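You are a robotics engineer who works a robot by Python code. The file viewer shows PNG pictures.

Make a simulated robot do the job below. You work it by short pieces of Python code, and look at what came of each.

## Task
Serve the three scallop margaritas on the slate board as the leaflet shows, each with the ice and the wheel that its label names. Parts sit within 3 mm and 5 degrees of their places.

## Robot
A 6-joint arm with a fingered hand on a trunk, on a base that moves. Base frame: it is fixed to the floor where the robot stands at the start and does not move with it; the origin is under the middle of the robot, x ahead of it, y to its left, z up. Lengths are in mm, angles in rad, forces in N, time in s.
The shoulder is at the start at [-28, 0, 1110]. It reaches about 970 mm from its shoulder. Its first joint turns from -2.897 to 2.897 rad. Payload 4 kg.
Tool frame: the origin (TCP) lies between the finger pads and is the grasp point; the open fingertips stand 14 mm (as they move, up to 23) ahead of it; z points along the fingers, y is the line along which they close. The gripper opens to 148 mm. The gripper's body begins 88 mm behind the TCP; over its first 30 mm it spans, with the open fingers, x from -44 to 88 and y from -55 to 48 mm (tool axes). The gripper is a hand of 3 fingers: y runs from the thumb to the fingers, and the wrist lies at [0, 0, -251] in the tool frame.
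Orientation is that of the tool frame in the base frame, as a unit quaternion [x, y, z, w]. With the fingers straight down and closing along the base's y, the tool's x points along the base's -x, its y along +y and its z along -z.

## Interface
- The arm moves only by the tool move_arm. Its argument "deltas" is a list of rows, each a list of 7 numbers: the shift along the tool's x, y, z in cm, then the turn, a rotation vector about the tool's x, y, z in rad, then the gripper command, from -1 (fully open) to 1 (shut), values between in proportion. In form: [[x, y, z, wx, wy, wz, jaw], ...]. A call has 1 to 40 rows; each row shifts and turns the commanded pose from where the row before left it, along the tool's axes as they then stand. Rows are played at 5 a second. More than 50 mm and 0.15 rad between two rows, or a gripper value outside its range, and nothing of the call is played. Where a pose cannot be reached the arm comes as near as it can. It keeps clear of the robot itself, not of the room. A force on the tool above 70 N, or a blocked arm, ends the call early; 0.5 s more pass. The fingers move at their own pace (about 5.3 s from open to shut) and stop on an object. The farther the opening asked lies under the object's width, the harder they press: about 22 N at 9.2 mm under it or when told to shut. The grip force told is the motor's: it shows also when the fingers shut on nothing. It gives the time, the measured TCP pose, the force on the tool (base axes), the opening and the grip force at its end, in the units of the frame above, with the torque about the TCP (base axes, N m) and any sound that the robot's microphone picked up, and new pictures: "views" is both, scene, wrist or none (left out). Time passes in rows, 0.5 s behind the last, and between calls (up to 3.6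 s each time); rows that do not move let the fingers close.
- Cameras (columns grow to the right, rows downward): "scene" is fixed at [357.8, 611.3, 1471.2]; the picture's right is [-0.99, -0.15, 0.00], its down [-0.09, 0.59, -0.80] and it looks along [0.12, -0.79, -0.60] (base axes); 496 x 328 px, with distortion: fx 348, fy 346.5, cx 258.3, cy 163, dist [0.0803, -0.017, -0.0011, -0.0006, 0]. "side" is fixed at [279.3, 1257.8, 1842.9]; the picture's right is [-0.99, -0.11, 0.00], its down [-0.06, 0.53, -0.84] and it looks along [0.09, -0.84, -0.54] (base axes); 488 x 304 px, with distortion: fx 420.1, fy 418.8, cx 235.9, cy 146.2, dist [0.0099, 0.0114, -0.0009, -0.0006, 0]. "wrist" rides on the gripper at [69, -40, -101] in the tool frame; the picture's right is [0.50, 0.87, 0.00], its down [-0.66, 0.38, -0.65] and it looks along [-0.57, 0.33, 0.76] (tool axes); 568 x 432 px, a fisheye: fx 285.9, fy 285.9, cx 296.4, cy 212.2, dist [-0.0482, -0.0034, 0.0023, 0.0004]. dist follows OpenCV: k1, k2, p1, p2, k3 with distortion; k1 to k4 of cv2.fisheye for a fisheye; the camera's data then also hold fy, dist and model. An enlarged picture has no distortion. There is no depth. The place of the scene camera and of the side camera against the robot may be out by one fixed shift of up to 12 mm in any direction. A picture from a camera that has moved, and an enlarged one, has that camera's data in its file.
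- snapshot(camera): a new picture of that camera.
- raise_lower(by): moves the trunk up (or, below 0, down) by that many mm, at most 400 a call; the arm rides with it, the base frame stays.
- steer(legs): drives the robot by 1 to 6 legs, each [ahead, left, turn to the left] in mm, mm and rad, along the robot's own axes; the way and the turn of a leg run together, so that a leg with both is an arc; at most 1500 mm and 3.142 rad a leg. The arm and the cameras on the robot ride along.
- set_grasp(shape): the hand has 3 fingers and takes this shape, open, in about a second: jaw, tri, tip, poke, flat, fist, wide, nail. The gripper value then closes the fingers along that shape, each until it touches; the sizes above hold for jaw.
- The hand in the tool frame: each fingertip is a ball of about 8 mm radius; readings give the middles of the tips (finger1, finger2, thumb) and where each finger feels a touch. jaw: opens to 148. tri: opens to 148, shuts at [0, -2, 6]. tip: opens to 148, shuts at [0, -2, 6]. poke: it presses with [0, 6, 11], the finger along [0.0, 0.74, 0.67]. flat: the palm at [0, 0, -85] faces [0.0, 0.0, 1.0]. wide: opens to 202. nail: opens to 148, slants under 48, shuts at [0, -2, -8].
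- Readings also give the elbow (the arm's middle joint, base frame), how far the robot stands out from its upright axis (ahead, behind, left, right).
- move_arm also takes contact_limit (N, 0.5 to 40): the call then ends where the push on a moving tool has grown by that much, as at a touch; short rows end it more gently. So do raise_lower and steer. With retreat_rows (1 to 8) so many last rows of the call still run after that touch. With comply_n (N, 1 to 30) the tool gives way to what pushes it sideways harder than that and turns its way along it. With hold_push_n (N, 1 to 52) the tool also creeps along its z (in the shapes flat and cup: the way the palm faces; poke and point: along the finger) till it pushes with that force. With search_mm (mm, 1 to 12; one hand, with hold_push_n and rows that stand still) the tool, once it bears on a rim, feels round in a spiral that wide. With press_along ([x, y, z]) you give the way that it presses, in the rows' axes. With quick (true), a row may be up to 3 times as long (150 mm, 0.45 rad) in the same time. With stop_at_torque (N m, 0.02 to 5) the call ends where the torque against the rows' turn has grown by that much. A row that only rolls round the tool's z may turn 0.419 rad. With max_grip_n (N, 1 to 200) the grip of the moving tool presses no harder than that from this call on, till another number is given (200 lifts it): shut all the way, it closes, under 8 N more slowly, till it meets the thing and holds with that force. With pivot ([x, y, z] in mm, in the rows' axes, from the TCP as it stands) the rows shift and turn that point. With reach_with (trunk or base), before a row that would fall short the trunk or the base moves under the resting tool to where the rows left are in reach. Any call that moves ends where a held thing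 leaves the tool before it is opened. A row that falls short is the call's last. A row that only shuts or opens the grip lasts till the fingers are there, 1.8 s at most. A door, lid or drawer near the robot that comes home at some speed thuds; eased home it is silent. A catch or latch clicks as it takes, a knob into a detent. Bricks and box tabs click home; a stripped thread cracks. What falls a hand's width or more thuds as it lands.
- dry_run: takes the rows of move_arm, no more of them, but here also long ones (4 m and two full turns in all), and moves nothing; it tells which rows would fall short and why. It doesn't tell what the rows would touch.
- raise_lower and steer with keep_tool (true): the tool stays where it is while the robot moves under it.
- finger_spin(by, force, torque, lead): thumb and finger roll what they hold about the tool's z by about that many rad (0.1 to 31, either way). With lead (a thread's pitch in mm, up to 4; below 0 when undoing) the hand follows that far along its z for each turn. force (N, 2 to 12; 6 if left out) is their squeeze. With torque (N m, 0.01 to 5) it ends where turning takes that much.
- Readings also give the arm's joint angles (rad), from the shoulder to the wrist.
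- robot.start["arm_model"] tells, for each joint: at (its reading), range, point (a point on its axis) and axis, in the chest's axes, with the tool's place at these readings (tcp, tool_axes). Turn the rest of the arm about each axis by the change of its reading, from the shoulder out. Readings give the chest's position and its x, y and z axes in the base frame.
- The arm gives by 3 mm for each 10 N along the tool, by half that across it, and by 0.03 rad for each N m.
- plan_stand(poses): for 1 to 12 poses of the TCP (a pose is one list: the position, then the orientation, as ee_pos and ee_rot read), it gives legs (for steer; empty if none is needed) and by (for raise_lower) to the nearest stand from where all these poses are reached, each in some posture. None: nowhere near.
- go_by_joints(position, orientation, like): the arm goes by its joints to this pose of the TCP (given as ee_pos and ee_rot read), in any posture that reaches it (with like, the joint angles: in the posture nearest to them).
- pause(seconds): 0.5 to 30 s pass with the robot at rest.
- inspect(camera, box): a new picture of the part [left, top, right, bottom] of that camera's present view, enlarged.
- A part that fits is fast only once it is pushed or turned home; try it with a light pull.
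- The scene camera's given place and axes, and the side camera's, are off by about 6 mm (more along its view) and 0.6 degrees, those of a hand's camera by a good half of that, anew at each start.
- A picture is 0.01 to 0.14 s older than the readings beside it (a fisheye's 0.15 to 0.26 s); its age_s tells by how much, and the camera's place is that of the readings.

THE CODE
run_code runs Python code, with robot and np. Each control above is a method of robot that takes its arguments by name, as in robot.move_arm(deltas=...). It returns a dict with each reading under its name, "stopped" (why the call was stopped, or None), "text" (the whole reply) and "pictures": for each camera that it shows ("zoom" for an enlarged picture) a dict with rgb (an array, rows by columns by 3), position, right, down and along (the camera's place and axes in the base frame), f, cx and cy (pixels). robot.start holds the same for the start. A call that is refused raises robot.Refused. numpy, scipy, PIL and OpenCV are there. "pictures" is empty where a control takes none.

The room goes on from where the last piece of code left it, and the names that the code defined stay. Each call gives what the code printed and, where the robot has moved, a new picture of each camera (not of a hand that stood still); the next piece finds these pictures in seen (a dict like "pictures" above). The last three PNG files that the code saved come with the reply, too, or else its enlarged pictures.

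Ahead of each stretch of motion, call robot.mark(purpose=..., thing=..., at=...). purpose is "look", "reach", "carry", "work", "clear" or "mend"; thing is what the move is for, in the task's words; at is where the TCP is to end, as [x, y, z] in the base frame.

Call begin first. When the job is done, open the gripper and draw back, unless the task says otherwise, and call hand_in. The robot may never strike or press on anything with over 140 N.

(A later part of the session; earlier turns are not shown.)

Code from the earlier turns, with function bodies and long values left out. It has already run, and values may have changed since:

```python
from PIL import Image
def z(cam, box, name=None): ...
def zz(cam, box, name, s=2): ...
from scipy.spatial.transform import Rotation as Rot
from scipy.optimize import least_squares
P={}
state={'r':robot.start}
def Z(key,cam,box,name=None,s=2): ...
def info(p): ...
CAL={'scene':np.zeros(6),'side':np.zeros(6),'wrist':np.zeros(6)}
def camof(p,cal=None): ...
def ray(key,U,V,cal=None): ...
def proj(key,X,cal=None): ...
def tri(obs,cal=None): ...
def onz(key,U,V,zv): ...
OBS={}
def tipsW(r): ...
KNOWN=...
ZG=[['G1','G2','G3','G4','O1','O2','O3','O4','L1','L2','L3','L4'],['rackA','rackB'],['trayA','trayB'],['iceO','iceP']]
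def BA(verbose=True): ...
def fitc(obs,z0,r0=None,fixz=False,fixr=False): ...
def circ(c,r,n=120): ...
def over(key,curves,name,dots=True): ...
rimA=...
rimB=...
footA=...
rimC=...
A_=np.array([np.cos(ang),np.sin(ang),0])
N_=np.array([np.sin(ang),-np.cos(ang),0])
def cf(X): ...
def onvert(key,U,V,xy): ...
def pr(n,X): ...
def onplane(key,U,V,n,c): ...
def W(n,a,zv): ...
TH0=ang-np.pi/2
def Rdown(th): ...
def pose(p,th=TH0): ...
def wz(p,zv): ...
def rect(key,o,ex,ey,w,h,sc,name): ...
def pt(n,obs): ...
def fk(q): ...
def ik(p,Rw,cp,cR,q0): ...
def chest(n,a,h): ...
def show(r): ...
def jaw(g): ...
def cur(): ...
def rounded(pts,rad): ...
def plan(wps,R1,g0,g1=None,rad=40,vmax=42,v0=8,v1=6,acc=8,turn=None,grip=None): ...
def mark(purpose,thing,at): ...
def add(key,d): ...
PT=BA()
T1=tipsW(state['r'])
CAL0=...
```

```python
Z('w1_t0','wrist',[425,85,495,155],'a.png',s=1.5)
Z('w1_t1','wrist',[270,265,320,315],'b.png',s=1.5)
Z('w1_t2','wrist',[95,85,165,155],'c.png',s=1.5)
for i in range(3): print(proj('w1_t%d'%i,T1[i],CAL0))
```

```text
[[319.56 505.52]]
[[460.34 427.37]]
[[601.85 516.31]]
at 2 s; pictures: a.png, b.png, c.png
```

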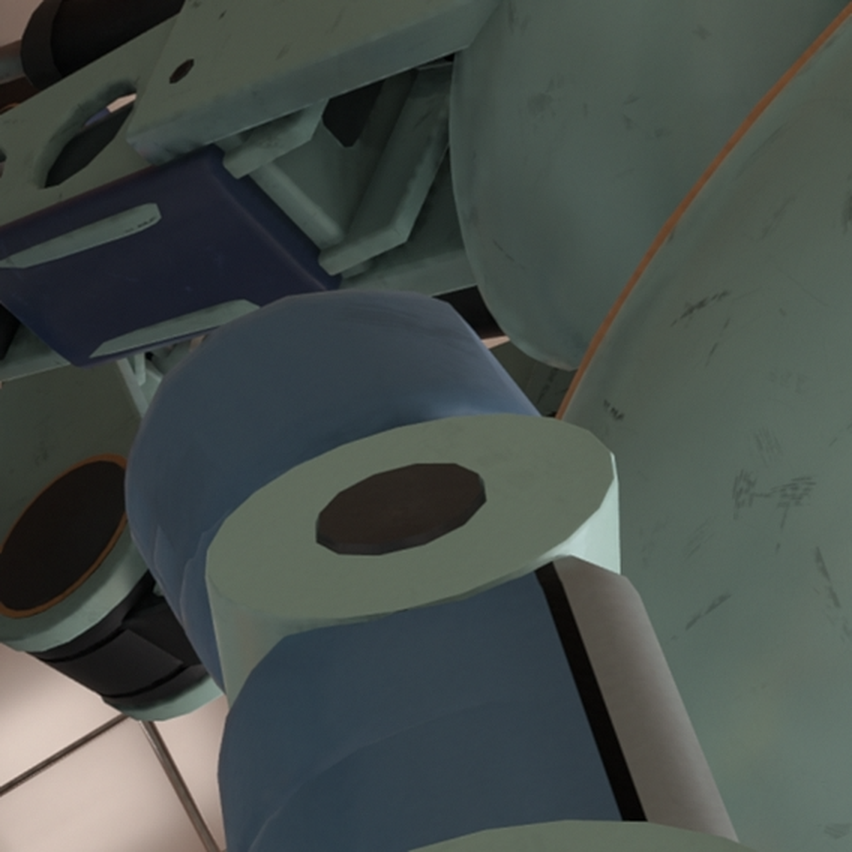

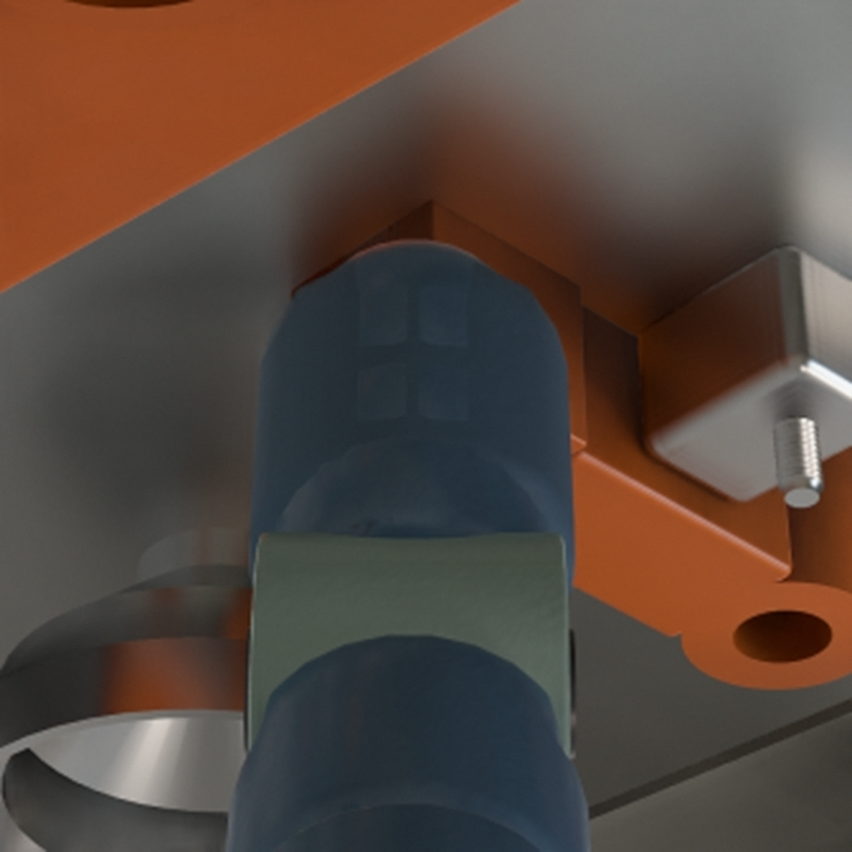

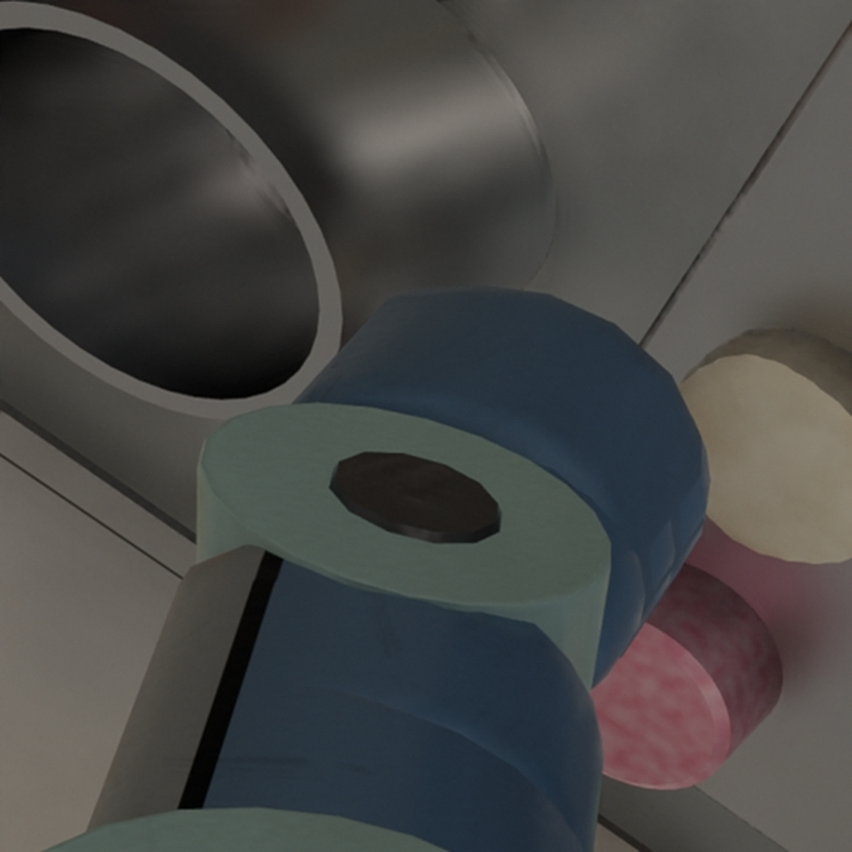

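```python
MT=np.array([69.3,-40,-101.]); MR=np.array([[0.498,0.8672,0],[-0.656,0.3768,-0.654],[-0.5671,0.3258,0.7564]]).T
u_,_,v_=np.linalg.svd(MR); MR=u_@v_
POSES={}   # pid -> dict(p,R reading, d correction)
def regpose(r,wp=None):
    pid=r['t']
    if pid not in POSES: POSES[pid]={'p':np.array(r['ee_pos'],float),'R':Rot.from_quat(r['ee_rot']).as_matrix(),'tips':np.array(r['fingertips']),'d':np.zeros(6),'r':r}
    if wp is not None and 'pc' not in POSES[pid]:
        Rc=np.array([wp['right'],wp['down'],wp['along']]).T; u_,_,v_=np.linalg.svd(Rc@MR.T); Rt=u_@v_
        POSES[pid]['Rc']=Rt; POSES[pid]['pc']=wp['position']-Rt@MT
    return pid
regpose(robot.start,P['w0_rack']); regpose(state['r'],P['w1_rack'])
for k,p in P.items(): p['pid']=0.0 if p['ee_pos'][0]<100 else state['r']['t']
def Z(key,cam,box,name=None,s=2):
    p=z(cam,[int(round(b)) for b in box]); p['cam']=cam; p['s']=s; p['pid']=regpose(state['r'],p if cam=='wrist' else None); P[key]=p
    if name:
        im=Image.fromarray(p['rgb']); im=im.resize((int(im.width*s),int(im.height*s)),Image.LANCZOS); im.save(name)
    return p
def tcp(pid,cal=None):
    q=POSES[pid]; d=cal[pid] if cal and pid in cal else q['d']
    return q['p']+d[:3],Rot.from_rotvec(d[3:]).as_matrix()@q['R']
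def camof(p,cal=None):
    c=(cal if cal and p['cam'] in cal else CAL)[p['cam']]
    if p['cam']=='wrist':
        t,Rt=tcp(p['pid'],cal); o=t+Rt@MT; R=Rt@MR
    else:
        if 'R' not in p:
            U,_,Vt=np.linalg.svd(np.array([p['right'],p['down'],p['along']],float).T); p['R']=U@Vt
        R=p['R']; o=np.array(p['position'],float)
    return o+R@c[:3], R@Rot.from_rotvec(c[3:]).as_matrix()
TIPS=[('s_hand',0,(619,559)),('s_hand',1,(299,539)),('s_hand',2,(417,449)),('d_hand',0,(577,544)),('d_hand',1,(320,534)),('d_hand',2,(435,448)),
 ('s_hand1',0,(701,509)),('s_hand1',1,(251,484)),('s_hand1',2,(451,369)),('d_hand1',0,(681,564)),('d_hand1',1,(268,548)),('d_hand1',2,(472,417))]
SIL=[('w1_t0',0,[(125,490),(135,440),(165,385),(215,330),(290,295),(380,290)]),('w1_t1',1,[(262,360),(295,297),(340,266),(415,241),(480,262),(535,297),(566,365)]),
     ('w1_t2',2,[(470,287),(550,294),(620,330),(675,385),(702,445),(709,490)])]
TP=np.array([9.,0.])
CAL.update({k:v.copy() for k,v in CAL0.items()})
def BA(verbose=True):
    names=[n for n in OBS if len(OBS[n])>1]; X0=np.array([tri(OBS[n])[0] for n in names])
    pids=sorted({P[k]['pid'] for n in names for k,_,_ in OBS[n] if P[k]['cam']=='wrist'}|{P[k]['pid'] for k,_,_ in TIPS})
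    ks=['scene','side','wrist']+pids; m=6*len(ks)
    def unpack(x): return {k:x[6*i:6*i+6] for i,k in enumerate(ks)},x[m:m+2],x[m+2:].reshape(-1,3)
    bykey={}
    for i,n in enumerate(names):
        for k,U,V in OBS[n]: bykey.setdefault(k,[]).append((i,U,V))
    bykey={k:np.array(v) for k,v in bykey.items()}
    def res(x):
        cal,tp,X=unpack(x); r=[]
        for k,a in bykey.items():
            Xi=X[a[:,0].astype(int)]; p=P[k]
            mmpp=np.abs((X0[a[:,0].astype(int)]-p['position'])@p['along'])/(p['f']*p['s'])
            r+=list(((proj(k,Xi,cal)-a[:,1:])/np.hypot(1.2,0.2/mmpp)[:,None]).ravel())
        for k,i,uv in TIPS:
            p=P[k]; t,Rt=tcp(p['pid'],cal); Xk=t+Rt@(POSES[p['pid']]['tips'][i]+[0,0,tp[1]]); mmpp=abs((Xk-p['position'])@p['along'])/(p['f']*p['s'])
            r+=list((proj(k,Xk,cal)[0]-uv)*mmpp/0.6)
        for k,i,l in SIL:
            p=P[k]; t,Rt=tcp(p['pid'],cal); Xk=t+Rt@(POSES[p['pid']]['tips'][i]+[0,0,tp[1]])
            for uv in l:
                o,d=ray(k,*uv,cal); r.append((np.linalg.norm(np.cross(Xk-o,d))-tp[0])/0.4)
        r.append(tp[1]/1.)
        for g in ZG:
            zz_=np.array([X[names.index(n),2] for n in g if n in names]); r+=list((zz_-zz_.mean())/0.15)
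        for c,(a,b) in {'scene':(9,.0105),'side':(9,.0105),'wrist':(3,.006)}.items(): r+=list(cal[c][:3]/a)+list(cal[c][3:]/b)
        for k in pids:
            sg=np.array([4,4,1,.002,.002,.005]) if k==0 else np.array([.8,.8,.8,.002,.002,.002]); r+=list(cal[k]/sg)
        return np.array(r)
    s=least_squares(res,np.r_[CAL['scene'],CAL['side'],CAL['wrist'],np.ravel([POSES[k]['d'] for k in pids]),TP,X0.ravel()],loss='soft_l1',x_scale='jac',max_nfev=30)
    cal,tp,X=unpack(s.x); TP[:]=tp
    for c in cal:
        if c in CAL: CAL[c]=cal[c].copy()
        else: POSES[c]['d']=cal[c].copy()
        print(c,cal[c][:3],np.degrees(cal[c][3:]),(POSES[c]['pc']-POSES[c]['p']) if c in POSES and 'pc' in POSES[c] else '')
    print('tip',tp,'cost',s.cost)
    if verbose:
        for n,x in zip(names,X): print(n,x,tri(OBS[n])[1])
    return dict(zip(names,X))
PT=BA()
print(fitc(rimC,889),fitc(rimA,889),fitc(rimB,889),fitc(footA,802))
```

```text
scene [2.64 6.06 7.17] [ 0.57  0.45 -0.02] 
side [-0.79  2.85 13.33] [ 0.01 -0.05  0.27] 
wrist [1.24 1.81 2.47] [ 0.25  0.23 -0.32] 
0.0 [ 4.81 -3.33 -1.47] [-0.   -0.01  0.04] [ 0.04  1.15 -0.62]
1.7 [0.76 0.16 0.36] [ 0.09  0.27 -0.03] [-0.17 -0.62  0.76]
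tip [9.15 0.35] cost 43.41059788833594
G1 [ 405.48 -142.46  820.13] [0.53 0.19 0.6  0.21]
G2 [ 389.62 -137.13  820.22] [0.61 0.32 0.23 0.21]
G3 [416.81 -57.98 820.14] [0.52 0.36 0.24]
G4 [432.73 -62.33 820.15] [0.41 0.52 0.09 0.33]
O1 [447.42 -21.36 820.19] [0.24 0.26 0.48]
O2 [431.9  -16.97 820.23] [0.31 0.1  0.21]
O3 [459.58  63.83 820.13] [0.07 0.19 0.26]
O4 [475.52  58.69 820.15] [0.16 0.07 0.17]
L1 [490.16 100.14 820.18] [0.28 0.55 0.58]
L2 [473.88 104.87 820.21] [0.22 0.1  0.31]
L3 [501.48 184.6  820.16] [0.32 0.23 0.09]
L4 [517.81 179.17 820.19] [0.27 0.28 0.39]
fin_end [ 379.03 -232.96  842.01] [0.15 0.07 0.12]
rackA [ 383.85 -204.51  807.91] [0.04 0.15 0.16]
rackB [ 364.71 -258.96  807.84] [0.22 0.27 0.21]
pin [ 530.13 -290.76  841.62] [0.15 0.15]
reamer [ 369.04 -334.17  839.82] [0.11 0.23 0.19]
trayA [ 260.6  -552.49  810.47] [0.15 0.15]
trayB [ 220.48 -677.31  810.46] [0.5  0.11 0.44]
iceO [ 258.15 -656.54  837.09] [0.09 0.31 0.27]
iceP [ 378.46 -695.23  837.09] [0.01 0.01]
sc1 [ 322.84 -681.11  830.27] [0.16 0.51 0.44]
wG [ 470.4  -266.85  841.33] [0.38 0.55 0.28]
wP [ 431.29 -253.65  841.31] [0.13 0.13]
wO [ 392.82 -238.46  841.46] [0.02 0.02]
rackC [ 484.35 -301.5   807.86] [0.12 0.12]
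sc2 [ 345.5  -630.18  830.29] [0.12 0.12]
sc3 [ 278.94 -591.87  830.32] [0.21 0.21]
iceG [ 406.17 -631.52  837.12] [0.12 0.12]
trayC [ 437.01 -608.25  810.46] [0.19 0.19]
nut [ 624.03 -553.84  815.14] [0.37 0.37]
colA [ 542.51 -461.74  903.14] [0.52 0.52]
(array([ 658.49, -470.79,  887.35,   45.  ]), 0.5) (array([669.34, 131.28, 888.99,  45.21]), 0.52) (array([622.6 ,   8.17, 888.73,  45.06]), 0.4) (array([669.28, 130.78, 802.55,  28.14]), 0.81)
at 2 s; pictures: none, as the robot has not moved
```

```python
GC=np.array([658,-468.5,889.]);GA=np.array([669.3,131.3,889.]);GB=np.array([622.6,8.2,889.])
DIRS=np.array([[.866,.5,0],[-.866,.5,0],[0,-1,0]])
def handpts(g):
    rho=8+g/2; L=[]
    for d in DIRS:
        ch=[(40,-85,12),(max(0.5*rho+32,40),-40,13),(rho,-12,12),(rho,6,9.3)]
        for a,b in zip(ch[:-1],ch[1:]):
            for t in np.linspace(0,1,5):
                v=np.array(a)*(1-t)+np.array(b)*t; L.append([*(d[:2]*v[0]),v[1],v[2]])
        for zv in (-105,-125): L.append([*(d[:2]*35),zv,21])
    for zv in range(-130,-300,-20): L.append([0,0,zv,45 if zv>-230 else 50])
    L.append([76,-44,-113,24]); return np.array(L)
OB={'column':(687,-280,16,1062),'colbase':(687,-280,27,903),'lever':(572,24,13,971),'ram':(567,112,8,926),'rambase':(567,112,31,845),'funnel':(737,-93,56,856),'cup':(550,-609,28,863),'reamer':(459,-192,48,840),'block':(597,-97,22,842)}
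def clear(tr,extra={},held=None):
    best={}
    for p,Rn,g in tr:
        hp=handpts(g)
        if held is not None: hp=np.r_[hp,held]
        X=p+Rn.apply(hp[:,:3]); n=X@N_;a=X@A_;zv=X[:,2];rr=hp[:,3]; D={}
        for k,(cn,ca,r_,top) in {**OB,**extra}.items():
            dh=np.hypot(n-cn,a-ca)-r_; dz=zv-top; D[k]=np.where((dh>0)&(dz>0),np.hypot(dh,dz),np.maximum(dh,dz))-rr
        D['wall']=837-n-rr
        for k,(a0,a1) in {'leaf1':(28,440),'leaf2':(-790,-378)}.items():
            dp=((646-n)*0.877+(zv-800)*0.481); da=np.maximum(a0-a,a-a1); D[k]=np.where((dp>0)&(da>0),np.hypot(dp,da),np.maximum(dp,da))-rr
        D['hob']=np.maximum(455-a,zv-897)-rr
        for k in D: best[k]=min(best.get(k,1e9),D[k].min())
    return {k:round(float(v),1) for k,v in sorted(best.items(),key=lambda kv:kv[1])[:5]}
def checkq(tr):
    r=state['r']; q=np.array(r['joint angles']); Q=[]
    for p,Rn,g in tr:
        q,e=ik(p,Rn,np.array(r['chest position']),np.array(r['chest axes']).T,q); Q.append(q)
    Q=np.array(Q); print('qmin',Q.min(0),'qmax',Q.max(0),'maxstep',np.abs(np.diff(Q,axis=0)).max(0) if len(Q)>1 else '')
rows=plan([W(610,-175,1050),W(772,-205,1015),wz(GC,925)],TH0,148,114,rad=90,turn=(0,1.3),grip=(0,1.3))
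print(len(rows),clear(state['traj'])); checkq(state['traj']); print(robot.dry_run(deltas=rows)['text'])
```

```text
23 {'column': 8.7, 'wall': 10.5, 'colbase': 29.7, 'funnel': 69.1, 'leaf2': 86.8}
qmin [ 0.52  0.13  0.    1.03  0.08  0.96 -2.94] qmax [ 1.31  0.85  0.    1.98  0.17  1.2  -0.2 ] maxstep [0.07 0.12 0.   0.17 0.01 0.05 0.2 ]
every row is in reach
fingertips at the last pose, as now bent (base frame): [[719.0, -416.0, 921.0], [671.0, -550.0, 921.0], [579.0, -442.0, 921.0]]
at 2 s; pictures: scene, wrist, side
```

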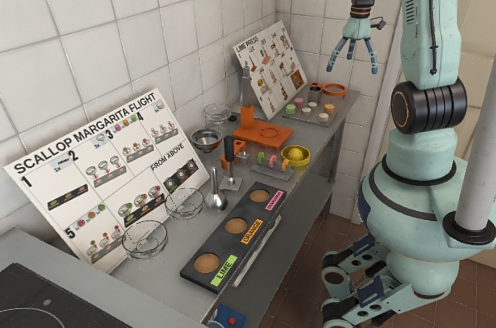

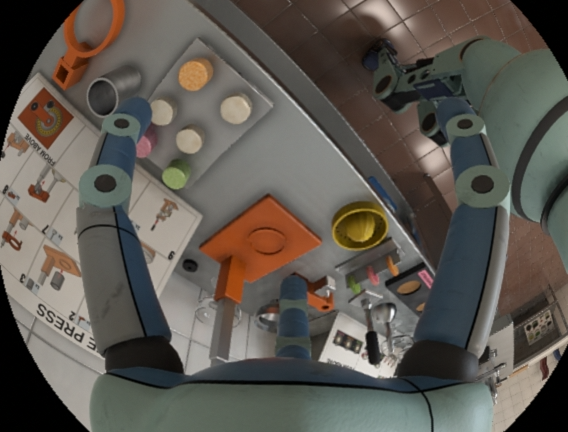

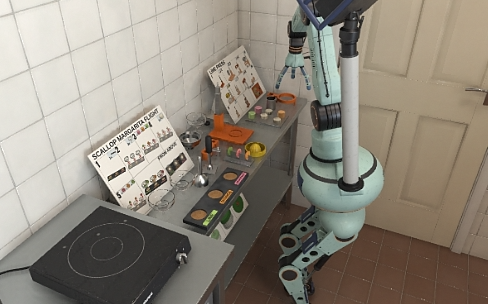

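```python
hov=wz(GC,935)-6*N_+4*A_
rows=plan([W(600,-135,1050),W(762,-160,1010),hov],TH0,148,114,rad=90,turn=(0,1.3),grip=(0,1.3))
c=clear(state['traj']); print(len(rows),c)
assert c['column']>25
mark('reach','margarita glass',wz(GC,884))
r=show(robot.move_arm(deltas=rows)); print(hov)
Z('w2_full','wrist',[80,40,520,380],'a.png')
Z('s2','scene',[170,20,270,135],'b.png');
Z('d2','side',[160,30,240,135],'c.png');
```

```text
23 {'wall': 16.5, 'column': 35.5, 'colbase': 36.2, 'funnel': 73.7, 'leaf2': 90.8}
t 7.2 stopped None | pos [651.9, -463.2, 937.1] cf [ 769.01 -219.43  937.1 ] yaw-TH0 -0.32 tilt [0.03 0.16]
  F [0.5, -0.6, -0.3] M [-0.01, 0.02, -0.02] gap 113.8 grip 0.1 tips [[56.5, 33.2, 5.4], [-56.4, 32.1, 6.6], [0.1, -64.5, 6.1]]
  q [0.531, 0.817, 0.0, 1.063, 0.084, 1.138, -0.22] {"joints allow a turn about the tool's z of": [3.142, -2.793]}
[ 653.68 -462.73  935.  ]
at 7 s; pictures: scene, wrist, side, a.png, b.png, c.png
```

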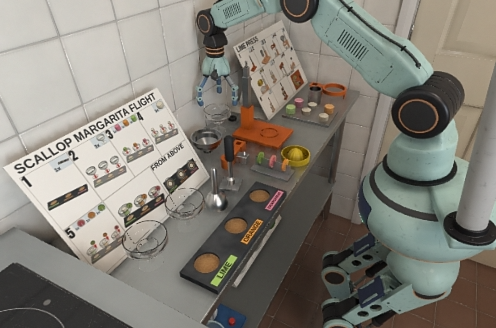

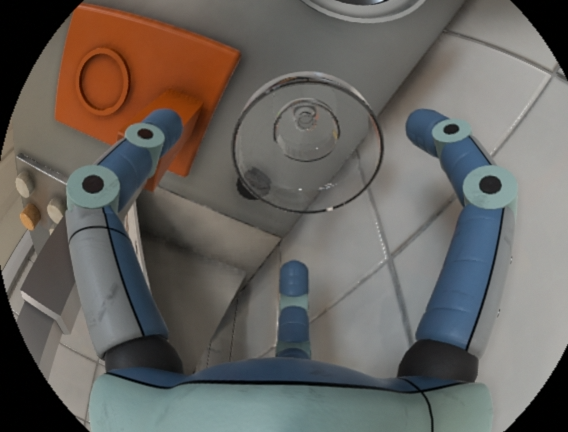

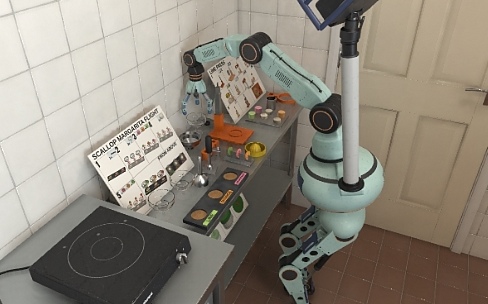

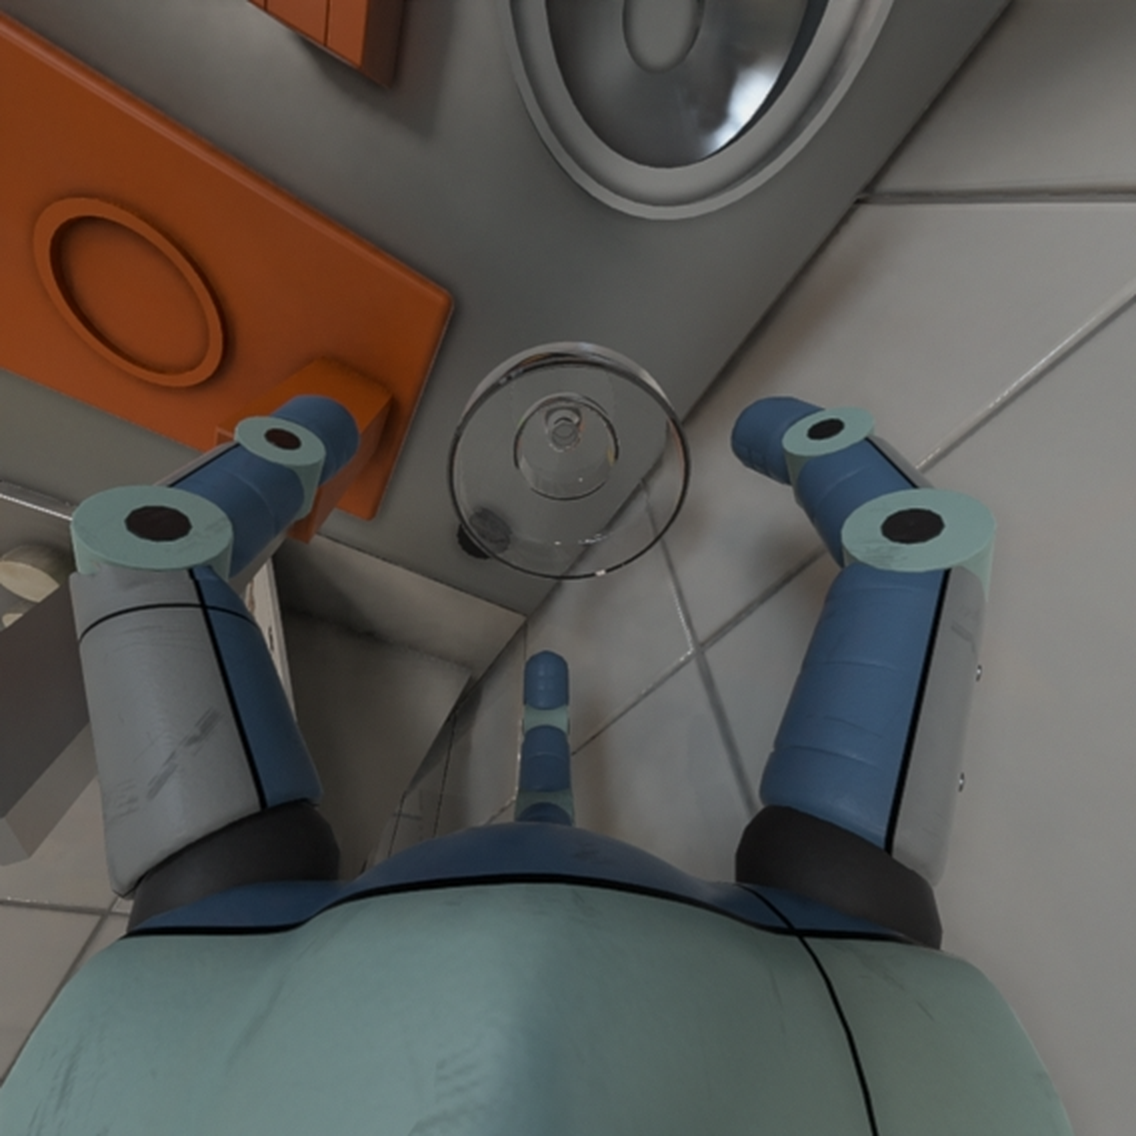

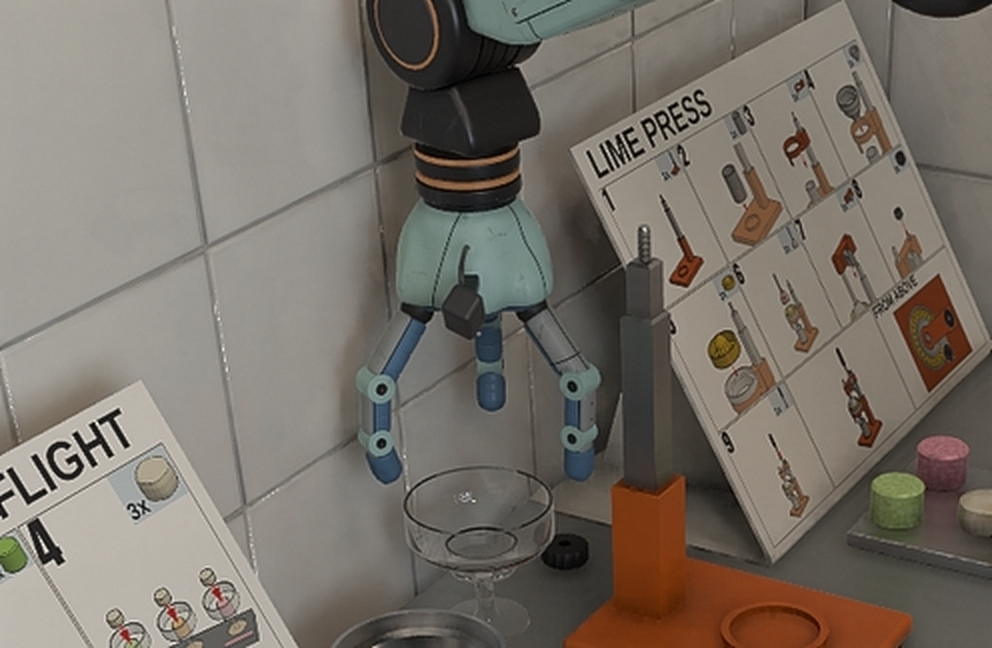

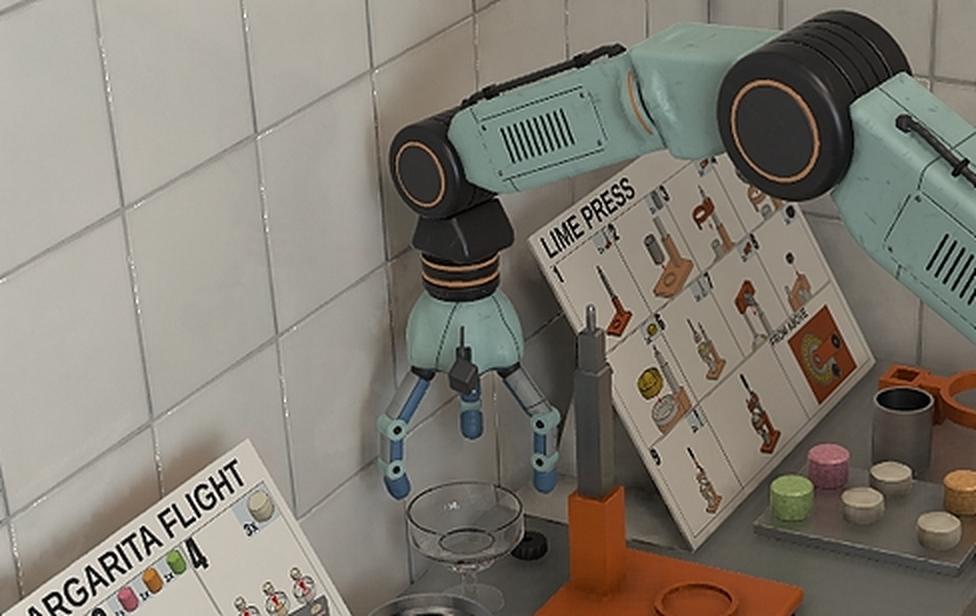

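```python
Z('w2_gC','wrist',[222,58,392,228],'a.png')
Z('s2h','scene',[188,85,250,130],'b.png');
over('w2_gC',[circ(GC,45.2)],'c.png')
print(proj('s2h',tipsW(state['r'])), POSES[7.2]['pc'])
```

```text
[[223.11 261.62]
 [493.19  90.32]
 [704.85 259.86]] [ 652.79 -463.95  937.14]
at 7 s; pictures: a.png, b.png, c.png
```

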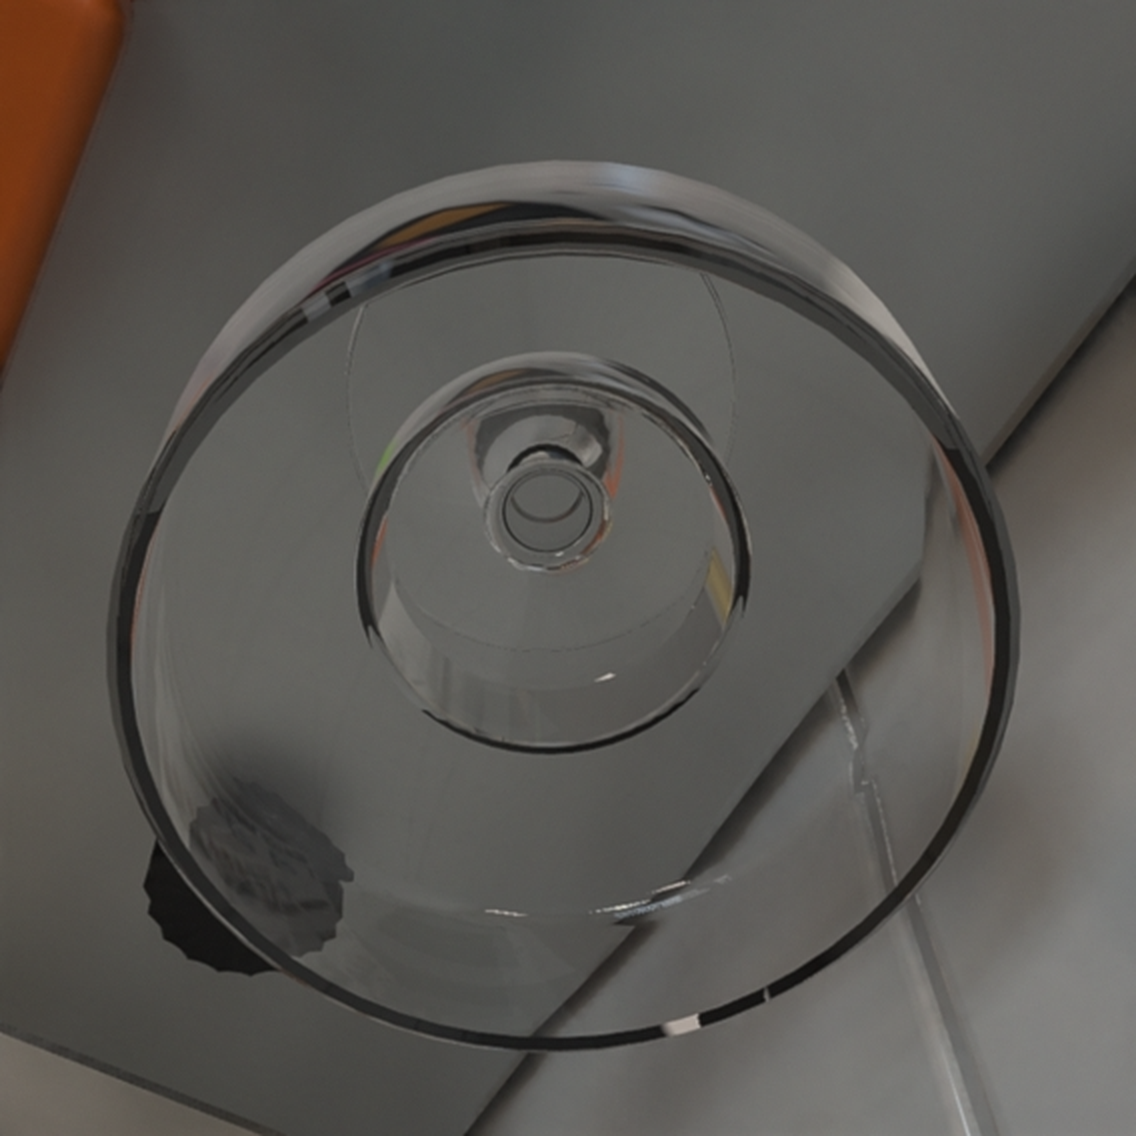

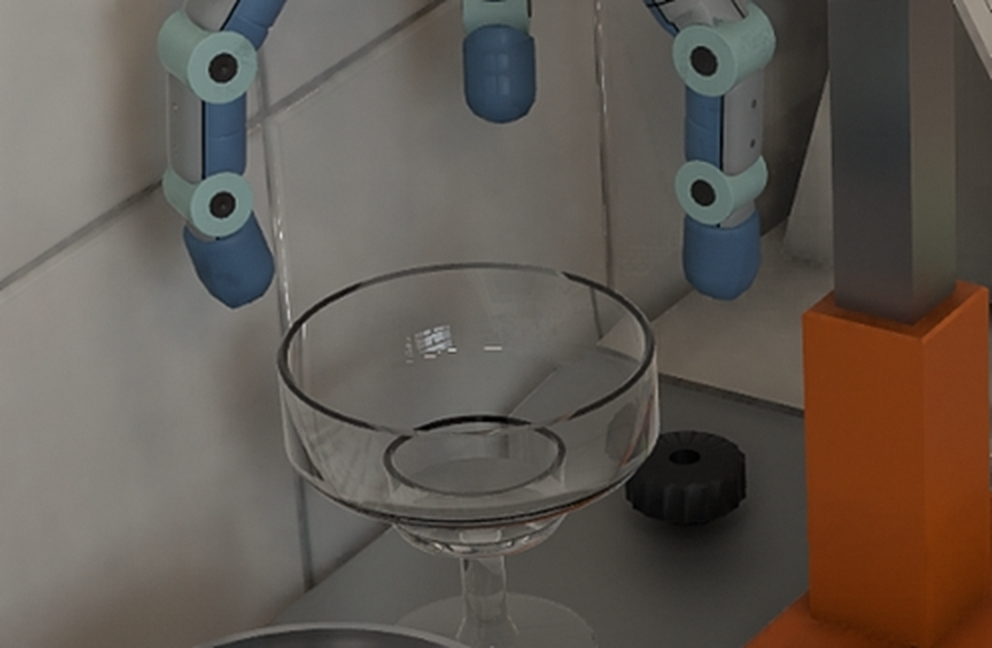

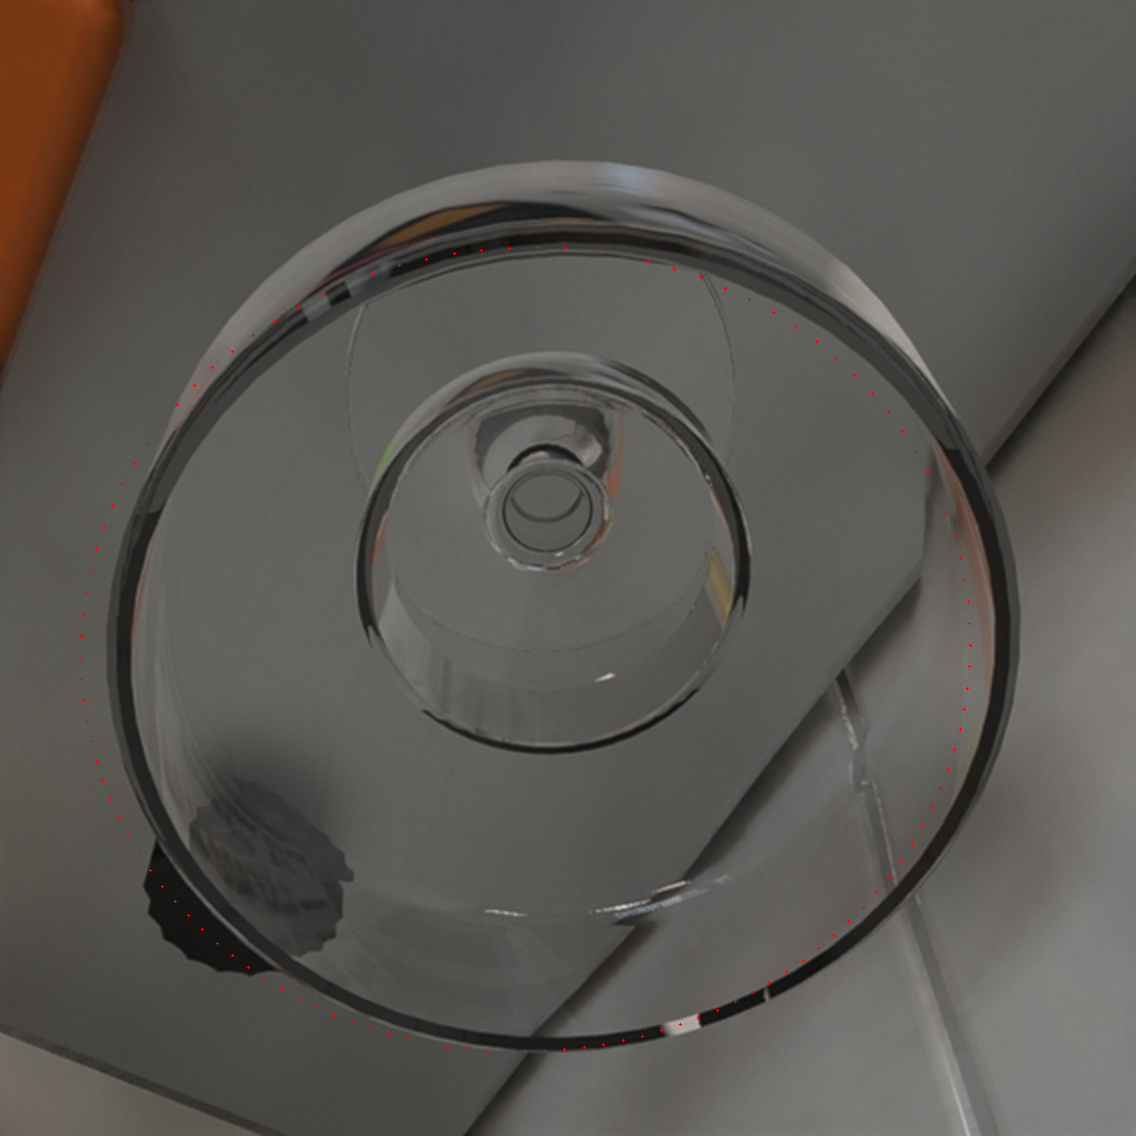

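```python
rimC2={'w2_gC':[(123,640),(152,512),(230,378),(340,293),(570,237),(760,283),(900,372),(965,455),(1003,620),(965,800),(880,913),(767,993),(683,1025),(540,1044),(400,1020),(270,950),(165,825)]}
f=fitc(rimC2,889,45.2,fixr=True); print(f,fitc(rimC2,889,fixz=True))
def cobs(name,obs,z0):
    for k,l in obs.items():
        c=fitc({k:l},z0,fixz=True)[0]; OBS[name]=[o for o in OBS.get(name,[]) if o[0]!=k]+[(k,*proj(k,np.r_[c[:2],z0])[0])]
cobs('gC',{**rimC,**rimC2},889); cobs('gA',rimA,889); cobs('gB',rimB,889); ZG.append(['gA','gB','gC'])
TIPS+=[('s2h',0,(237,268)),('s2h',1,(499,88)),('s2h',2,(719,264)),('d2',0,(398,488)),('d2',1,(471,428)),('d2',2,(544,481))]
add('w2_full',{'tile1':(861,202),'ring':(129,292)}); add('w1_gC',{'tile1':(981,615)})
OBS.pop('ring');OBS.pop('tile1')
PT=BA(False)
for n in ['gA','gB','gC','G1','L3','iceO']: print(n,PT[n],tri(OBS[n])[1])
print(fitc(rimC2,889,45.2,fixr=True),fitc({**rimC,**rimC2},889),tcp(7.2)[0])
c=fitc({**rimC,**rimC2},889)[0]
def prof(key,uv,c):
    o,d=ray(key,*uv); return [(zv,round(float(np.linalg.norm((o+d*(zv-o[2])/d[2]-c[:3])[:2])),1)) for zv in range(836,872,3)]
for n,uv in [('outer bottom',(565,161)),('inner bottom',(550,915)),('well lip',(550,748)),('well floor',(545,689)),('well outer',(555,352))]: print(n,prof('w2_gC',uv,c))
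print('well lip s',prof('s_gA',(510,246),PT['gA']));print('well floor s',prof('s_gA',(515,291),PT['gA'])); print('inner bottom s',prof('s_gA',(512,150),PT['gA'])); print('outer b s',prof('s_gA',(430,485),PT['gA']))
```

```text
(array([ 661.63, -467.44,  887.83,   45.2 ]), 0.24) (array([ 661.45, -466.82,  889.  ,   44.85]), 0.24)
scene [3.84 8.68 3.99] [0.7  0.31 0.07] 
side [-2.31  4.23  9.82] [ 0.04 -0.03  0.29] 
wrist [1.49 2.35 1.93] [ 0.22  0.14 -0.4 ] 
0.0 [ 5.07 -1.74 -1.49] [-0.01 -0.04  0.08] [ 0.04  1.15 -0.62]
1.7 [0.72 1.73 0.59] [0.05 0.1  0.02] [-0.17 -0.62  0.76]
7.2 [-1.13 -1.    0.18] [-0.13  0.03  0.09] [ 0.89 -0.75  0.04]
tip [ 8.98 -0.19] cost 59.66065339524934
gA [670.47 133.59 889.63] [0.14 0.14]
gB [623.4   10.7  889.61] [0.17 0.17]
gC [ 660.23 -468.4   889.55] [0.22 0.17 0.16]
G1 [ 406.53 -140.42  820.56] [0.55 0.24 0.76 0.27]
L3 [502.3  186.99 820.55] [0.24 0.31 0.07]
iceO [ 259.38 -655.28  838.4 ] [0.11 0.27 0.21]
(array([ 660.39, -468.69,  888.91,   45.2 ]), 0.25) (array([ 660.21, -468.57,  889.5 ,   45.11]), 0.35) [ 650.77 -464.2   937.28]
outer bottom [(836, 39.8), (839, 40.5), (842, 41.1), (845, 41.7), (848, 42.4), (851, 43.0), (854, 43.6), (857, 44.3), (860, 44.9), (863, 45.6), (866, 46.2), (869, 46.8)]
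inner bottom [(836, 64.8), (839, 62.6), (842, 60.4), (845, 58.2), (848, 56.0), (851, 53.8), (854, 51.6), (857, 49.4), (860, 47.2), (863, 45.0), (866, 42.9), (869, 40.7)]
well lip [(836, 35.4), (839, 33.6), (842, 31.9), (845, 30.1), (848, 28.4), (851, 26.6), (854, 24.8), (857, 23.1), (860, 21.3), (863, 19.6), (866, 17.8), (869, 16.1)]
well floor [(836, 26.0), (839, 24.4), (842, 22.8), (845, 21.2), (848, 19.6), (851, 17.9), (854, 16.3), (857, 14.7), (860, 13.1), (863, 11.5), (866, 9.9), (869, 8.3)]
well outer [(836, 19.1), (839, 20.1), (842, 21.0), (845, 21.9), (848, 22.9), (851, 23.8), (854, 24.8), (857, 25.7), (860, 26.7), (863, 27.6), (866, 28.6), (869, 29.5)]
well lip s [(836, 44.2), (839, 41.3), (842, 38.4), (845, 35.5), (848, 32.7), (851, 29.8), (854, 27.0), (857, 24.1), (860, 21.4), (863, 18.6), (866, 16.0), (869, 13.5)]
well floor s [(836, 30.9), (839, 28.1), (842, 25.2), (845, 22.5), (848, 19.7), (851, 17.0), (854, 14.4), (857, 11.9), (860, 9.6), (863, 7.8), (866, 6.7), (869, 6.8)]
inner bottom s [(836, 73.3), (839, 70.2), (842, 67.2), (845, 64.2), (848, 61.1), (851, 58.1), (854, 55.1), (857, 52.1), (860, 49.1), (863, 46.1), (866, 43.1), (869, 40.2)]
outer b s [(836, 23.9), (839, 25.6), (842, 27.4), (845, 29.4), (848, 31.4), (851, 33.6), (854, 35.8), (857, 38.1), (860, 40.4), (863, 42.8), (866, 45.2), (869, 47.6)]
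at 7 s; pictures: none, as the robot has not moved
```

```python
state['Rcmd']=Rdown(TH0)
def cur():
    pid=regpose(state['r']); return tcp(pid)[0],state['Rcmd']
def go(rows,**kw):
    r=robot.move_arm(deltas=rows,**kw); state['Rcmd']=state['traj'][-1][1]; return show(r)
def still(g,n=1): return [[0,0,0,0,0,0,jaw(g)] for _ in range(n)]
GC=np.array([660.3,-468.6,889.5])
rows=plan([wz(GC,915),wz(GC,884)],TH0,114,rad=15,vmax=14,v0=6,v1=4,acc=4)
mark('reach','margarita glass',wz(GC,884))
r=go(rows+still(0,3),max_grip_n=8); print(r['text'])
Z('w3_g','wrist',[130,60,460,350],'a.png')
Z('s3h','scene',[188,85,250,130],'b.png');
```

```text
t 10.6 stopped None | pos [663.2, -468.8, 884.5] cf [ 781.53 -220.94  884.5 ] yaw-TH0 -0.07 tilt [0. 0.]
  F [0.0, 0.6, 0.8] M [-0.01, 0.0, 0.02] gap 89.8 grip 7.8 tips [[44.7, 24.3, 6.1], [-43.4, 24.6, 5.7], [-0.4, -54.9, 5.6]]
  q [0.522, 0.92, 0.0, 1.016, 0.084, 1.08, -0.218] {'mean force': [0.04, 0.18, 0.09], 'touch': [[39.7, 21.1, 5.5], [-38.9, 22.0, 5.9], [0.4, -49.8, 5.6]], "joints allow a turn about the tool's z of": [3.142, -2.793]}
t: 10.6
ee_pos: [663.2, -468.8, 884.5]
ee_rot: [0.817, 0.577, 0.0, 0.0]
contact_force: [0.0, 0.6, 0.8]
mean force: [0.04, 0.18, 0.09]
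moment: [-0.01, 0.0, 0.02]
finger_gap: 89.8
gripper_force: 7.8
shape: jaw
fingertips: [[44.7, 24.3, 6.1], [-43.4, 24.6, 5.7], [-0.4, -54.9, 5.6]]
touch: [[39.7, 21.1, 5.5], [-38.9, 22.0, 5.9], [0.4, -49.8, 5.6]]
joint angles: [0.522, 0.92, 0.0, 1.016, 0.084, 1.08, -0.218]
elbow: [387.7, -303.2, 1263.6]
joints allow a turn about the tool's z of: [3.142, -2.793]
trunk travel left (down, up): [-261.0, 56.0]
robot x, y, heading: [113.5, -140.6, 0.0]
stands out: [617.0, 287.0, 358.0, 407.0]
chest position: [54.2, -139.5, 1114.0]
chest axes: [[0.9893, -0.0025, -0.146], [0.0025, 1.0, 0.0], [0.146, -0.0004, 0.9893]]
at 11 s; pictures: scene, wrist, side, a.png, b.png
```

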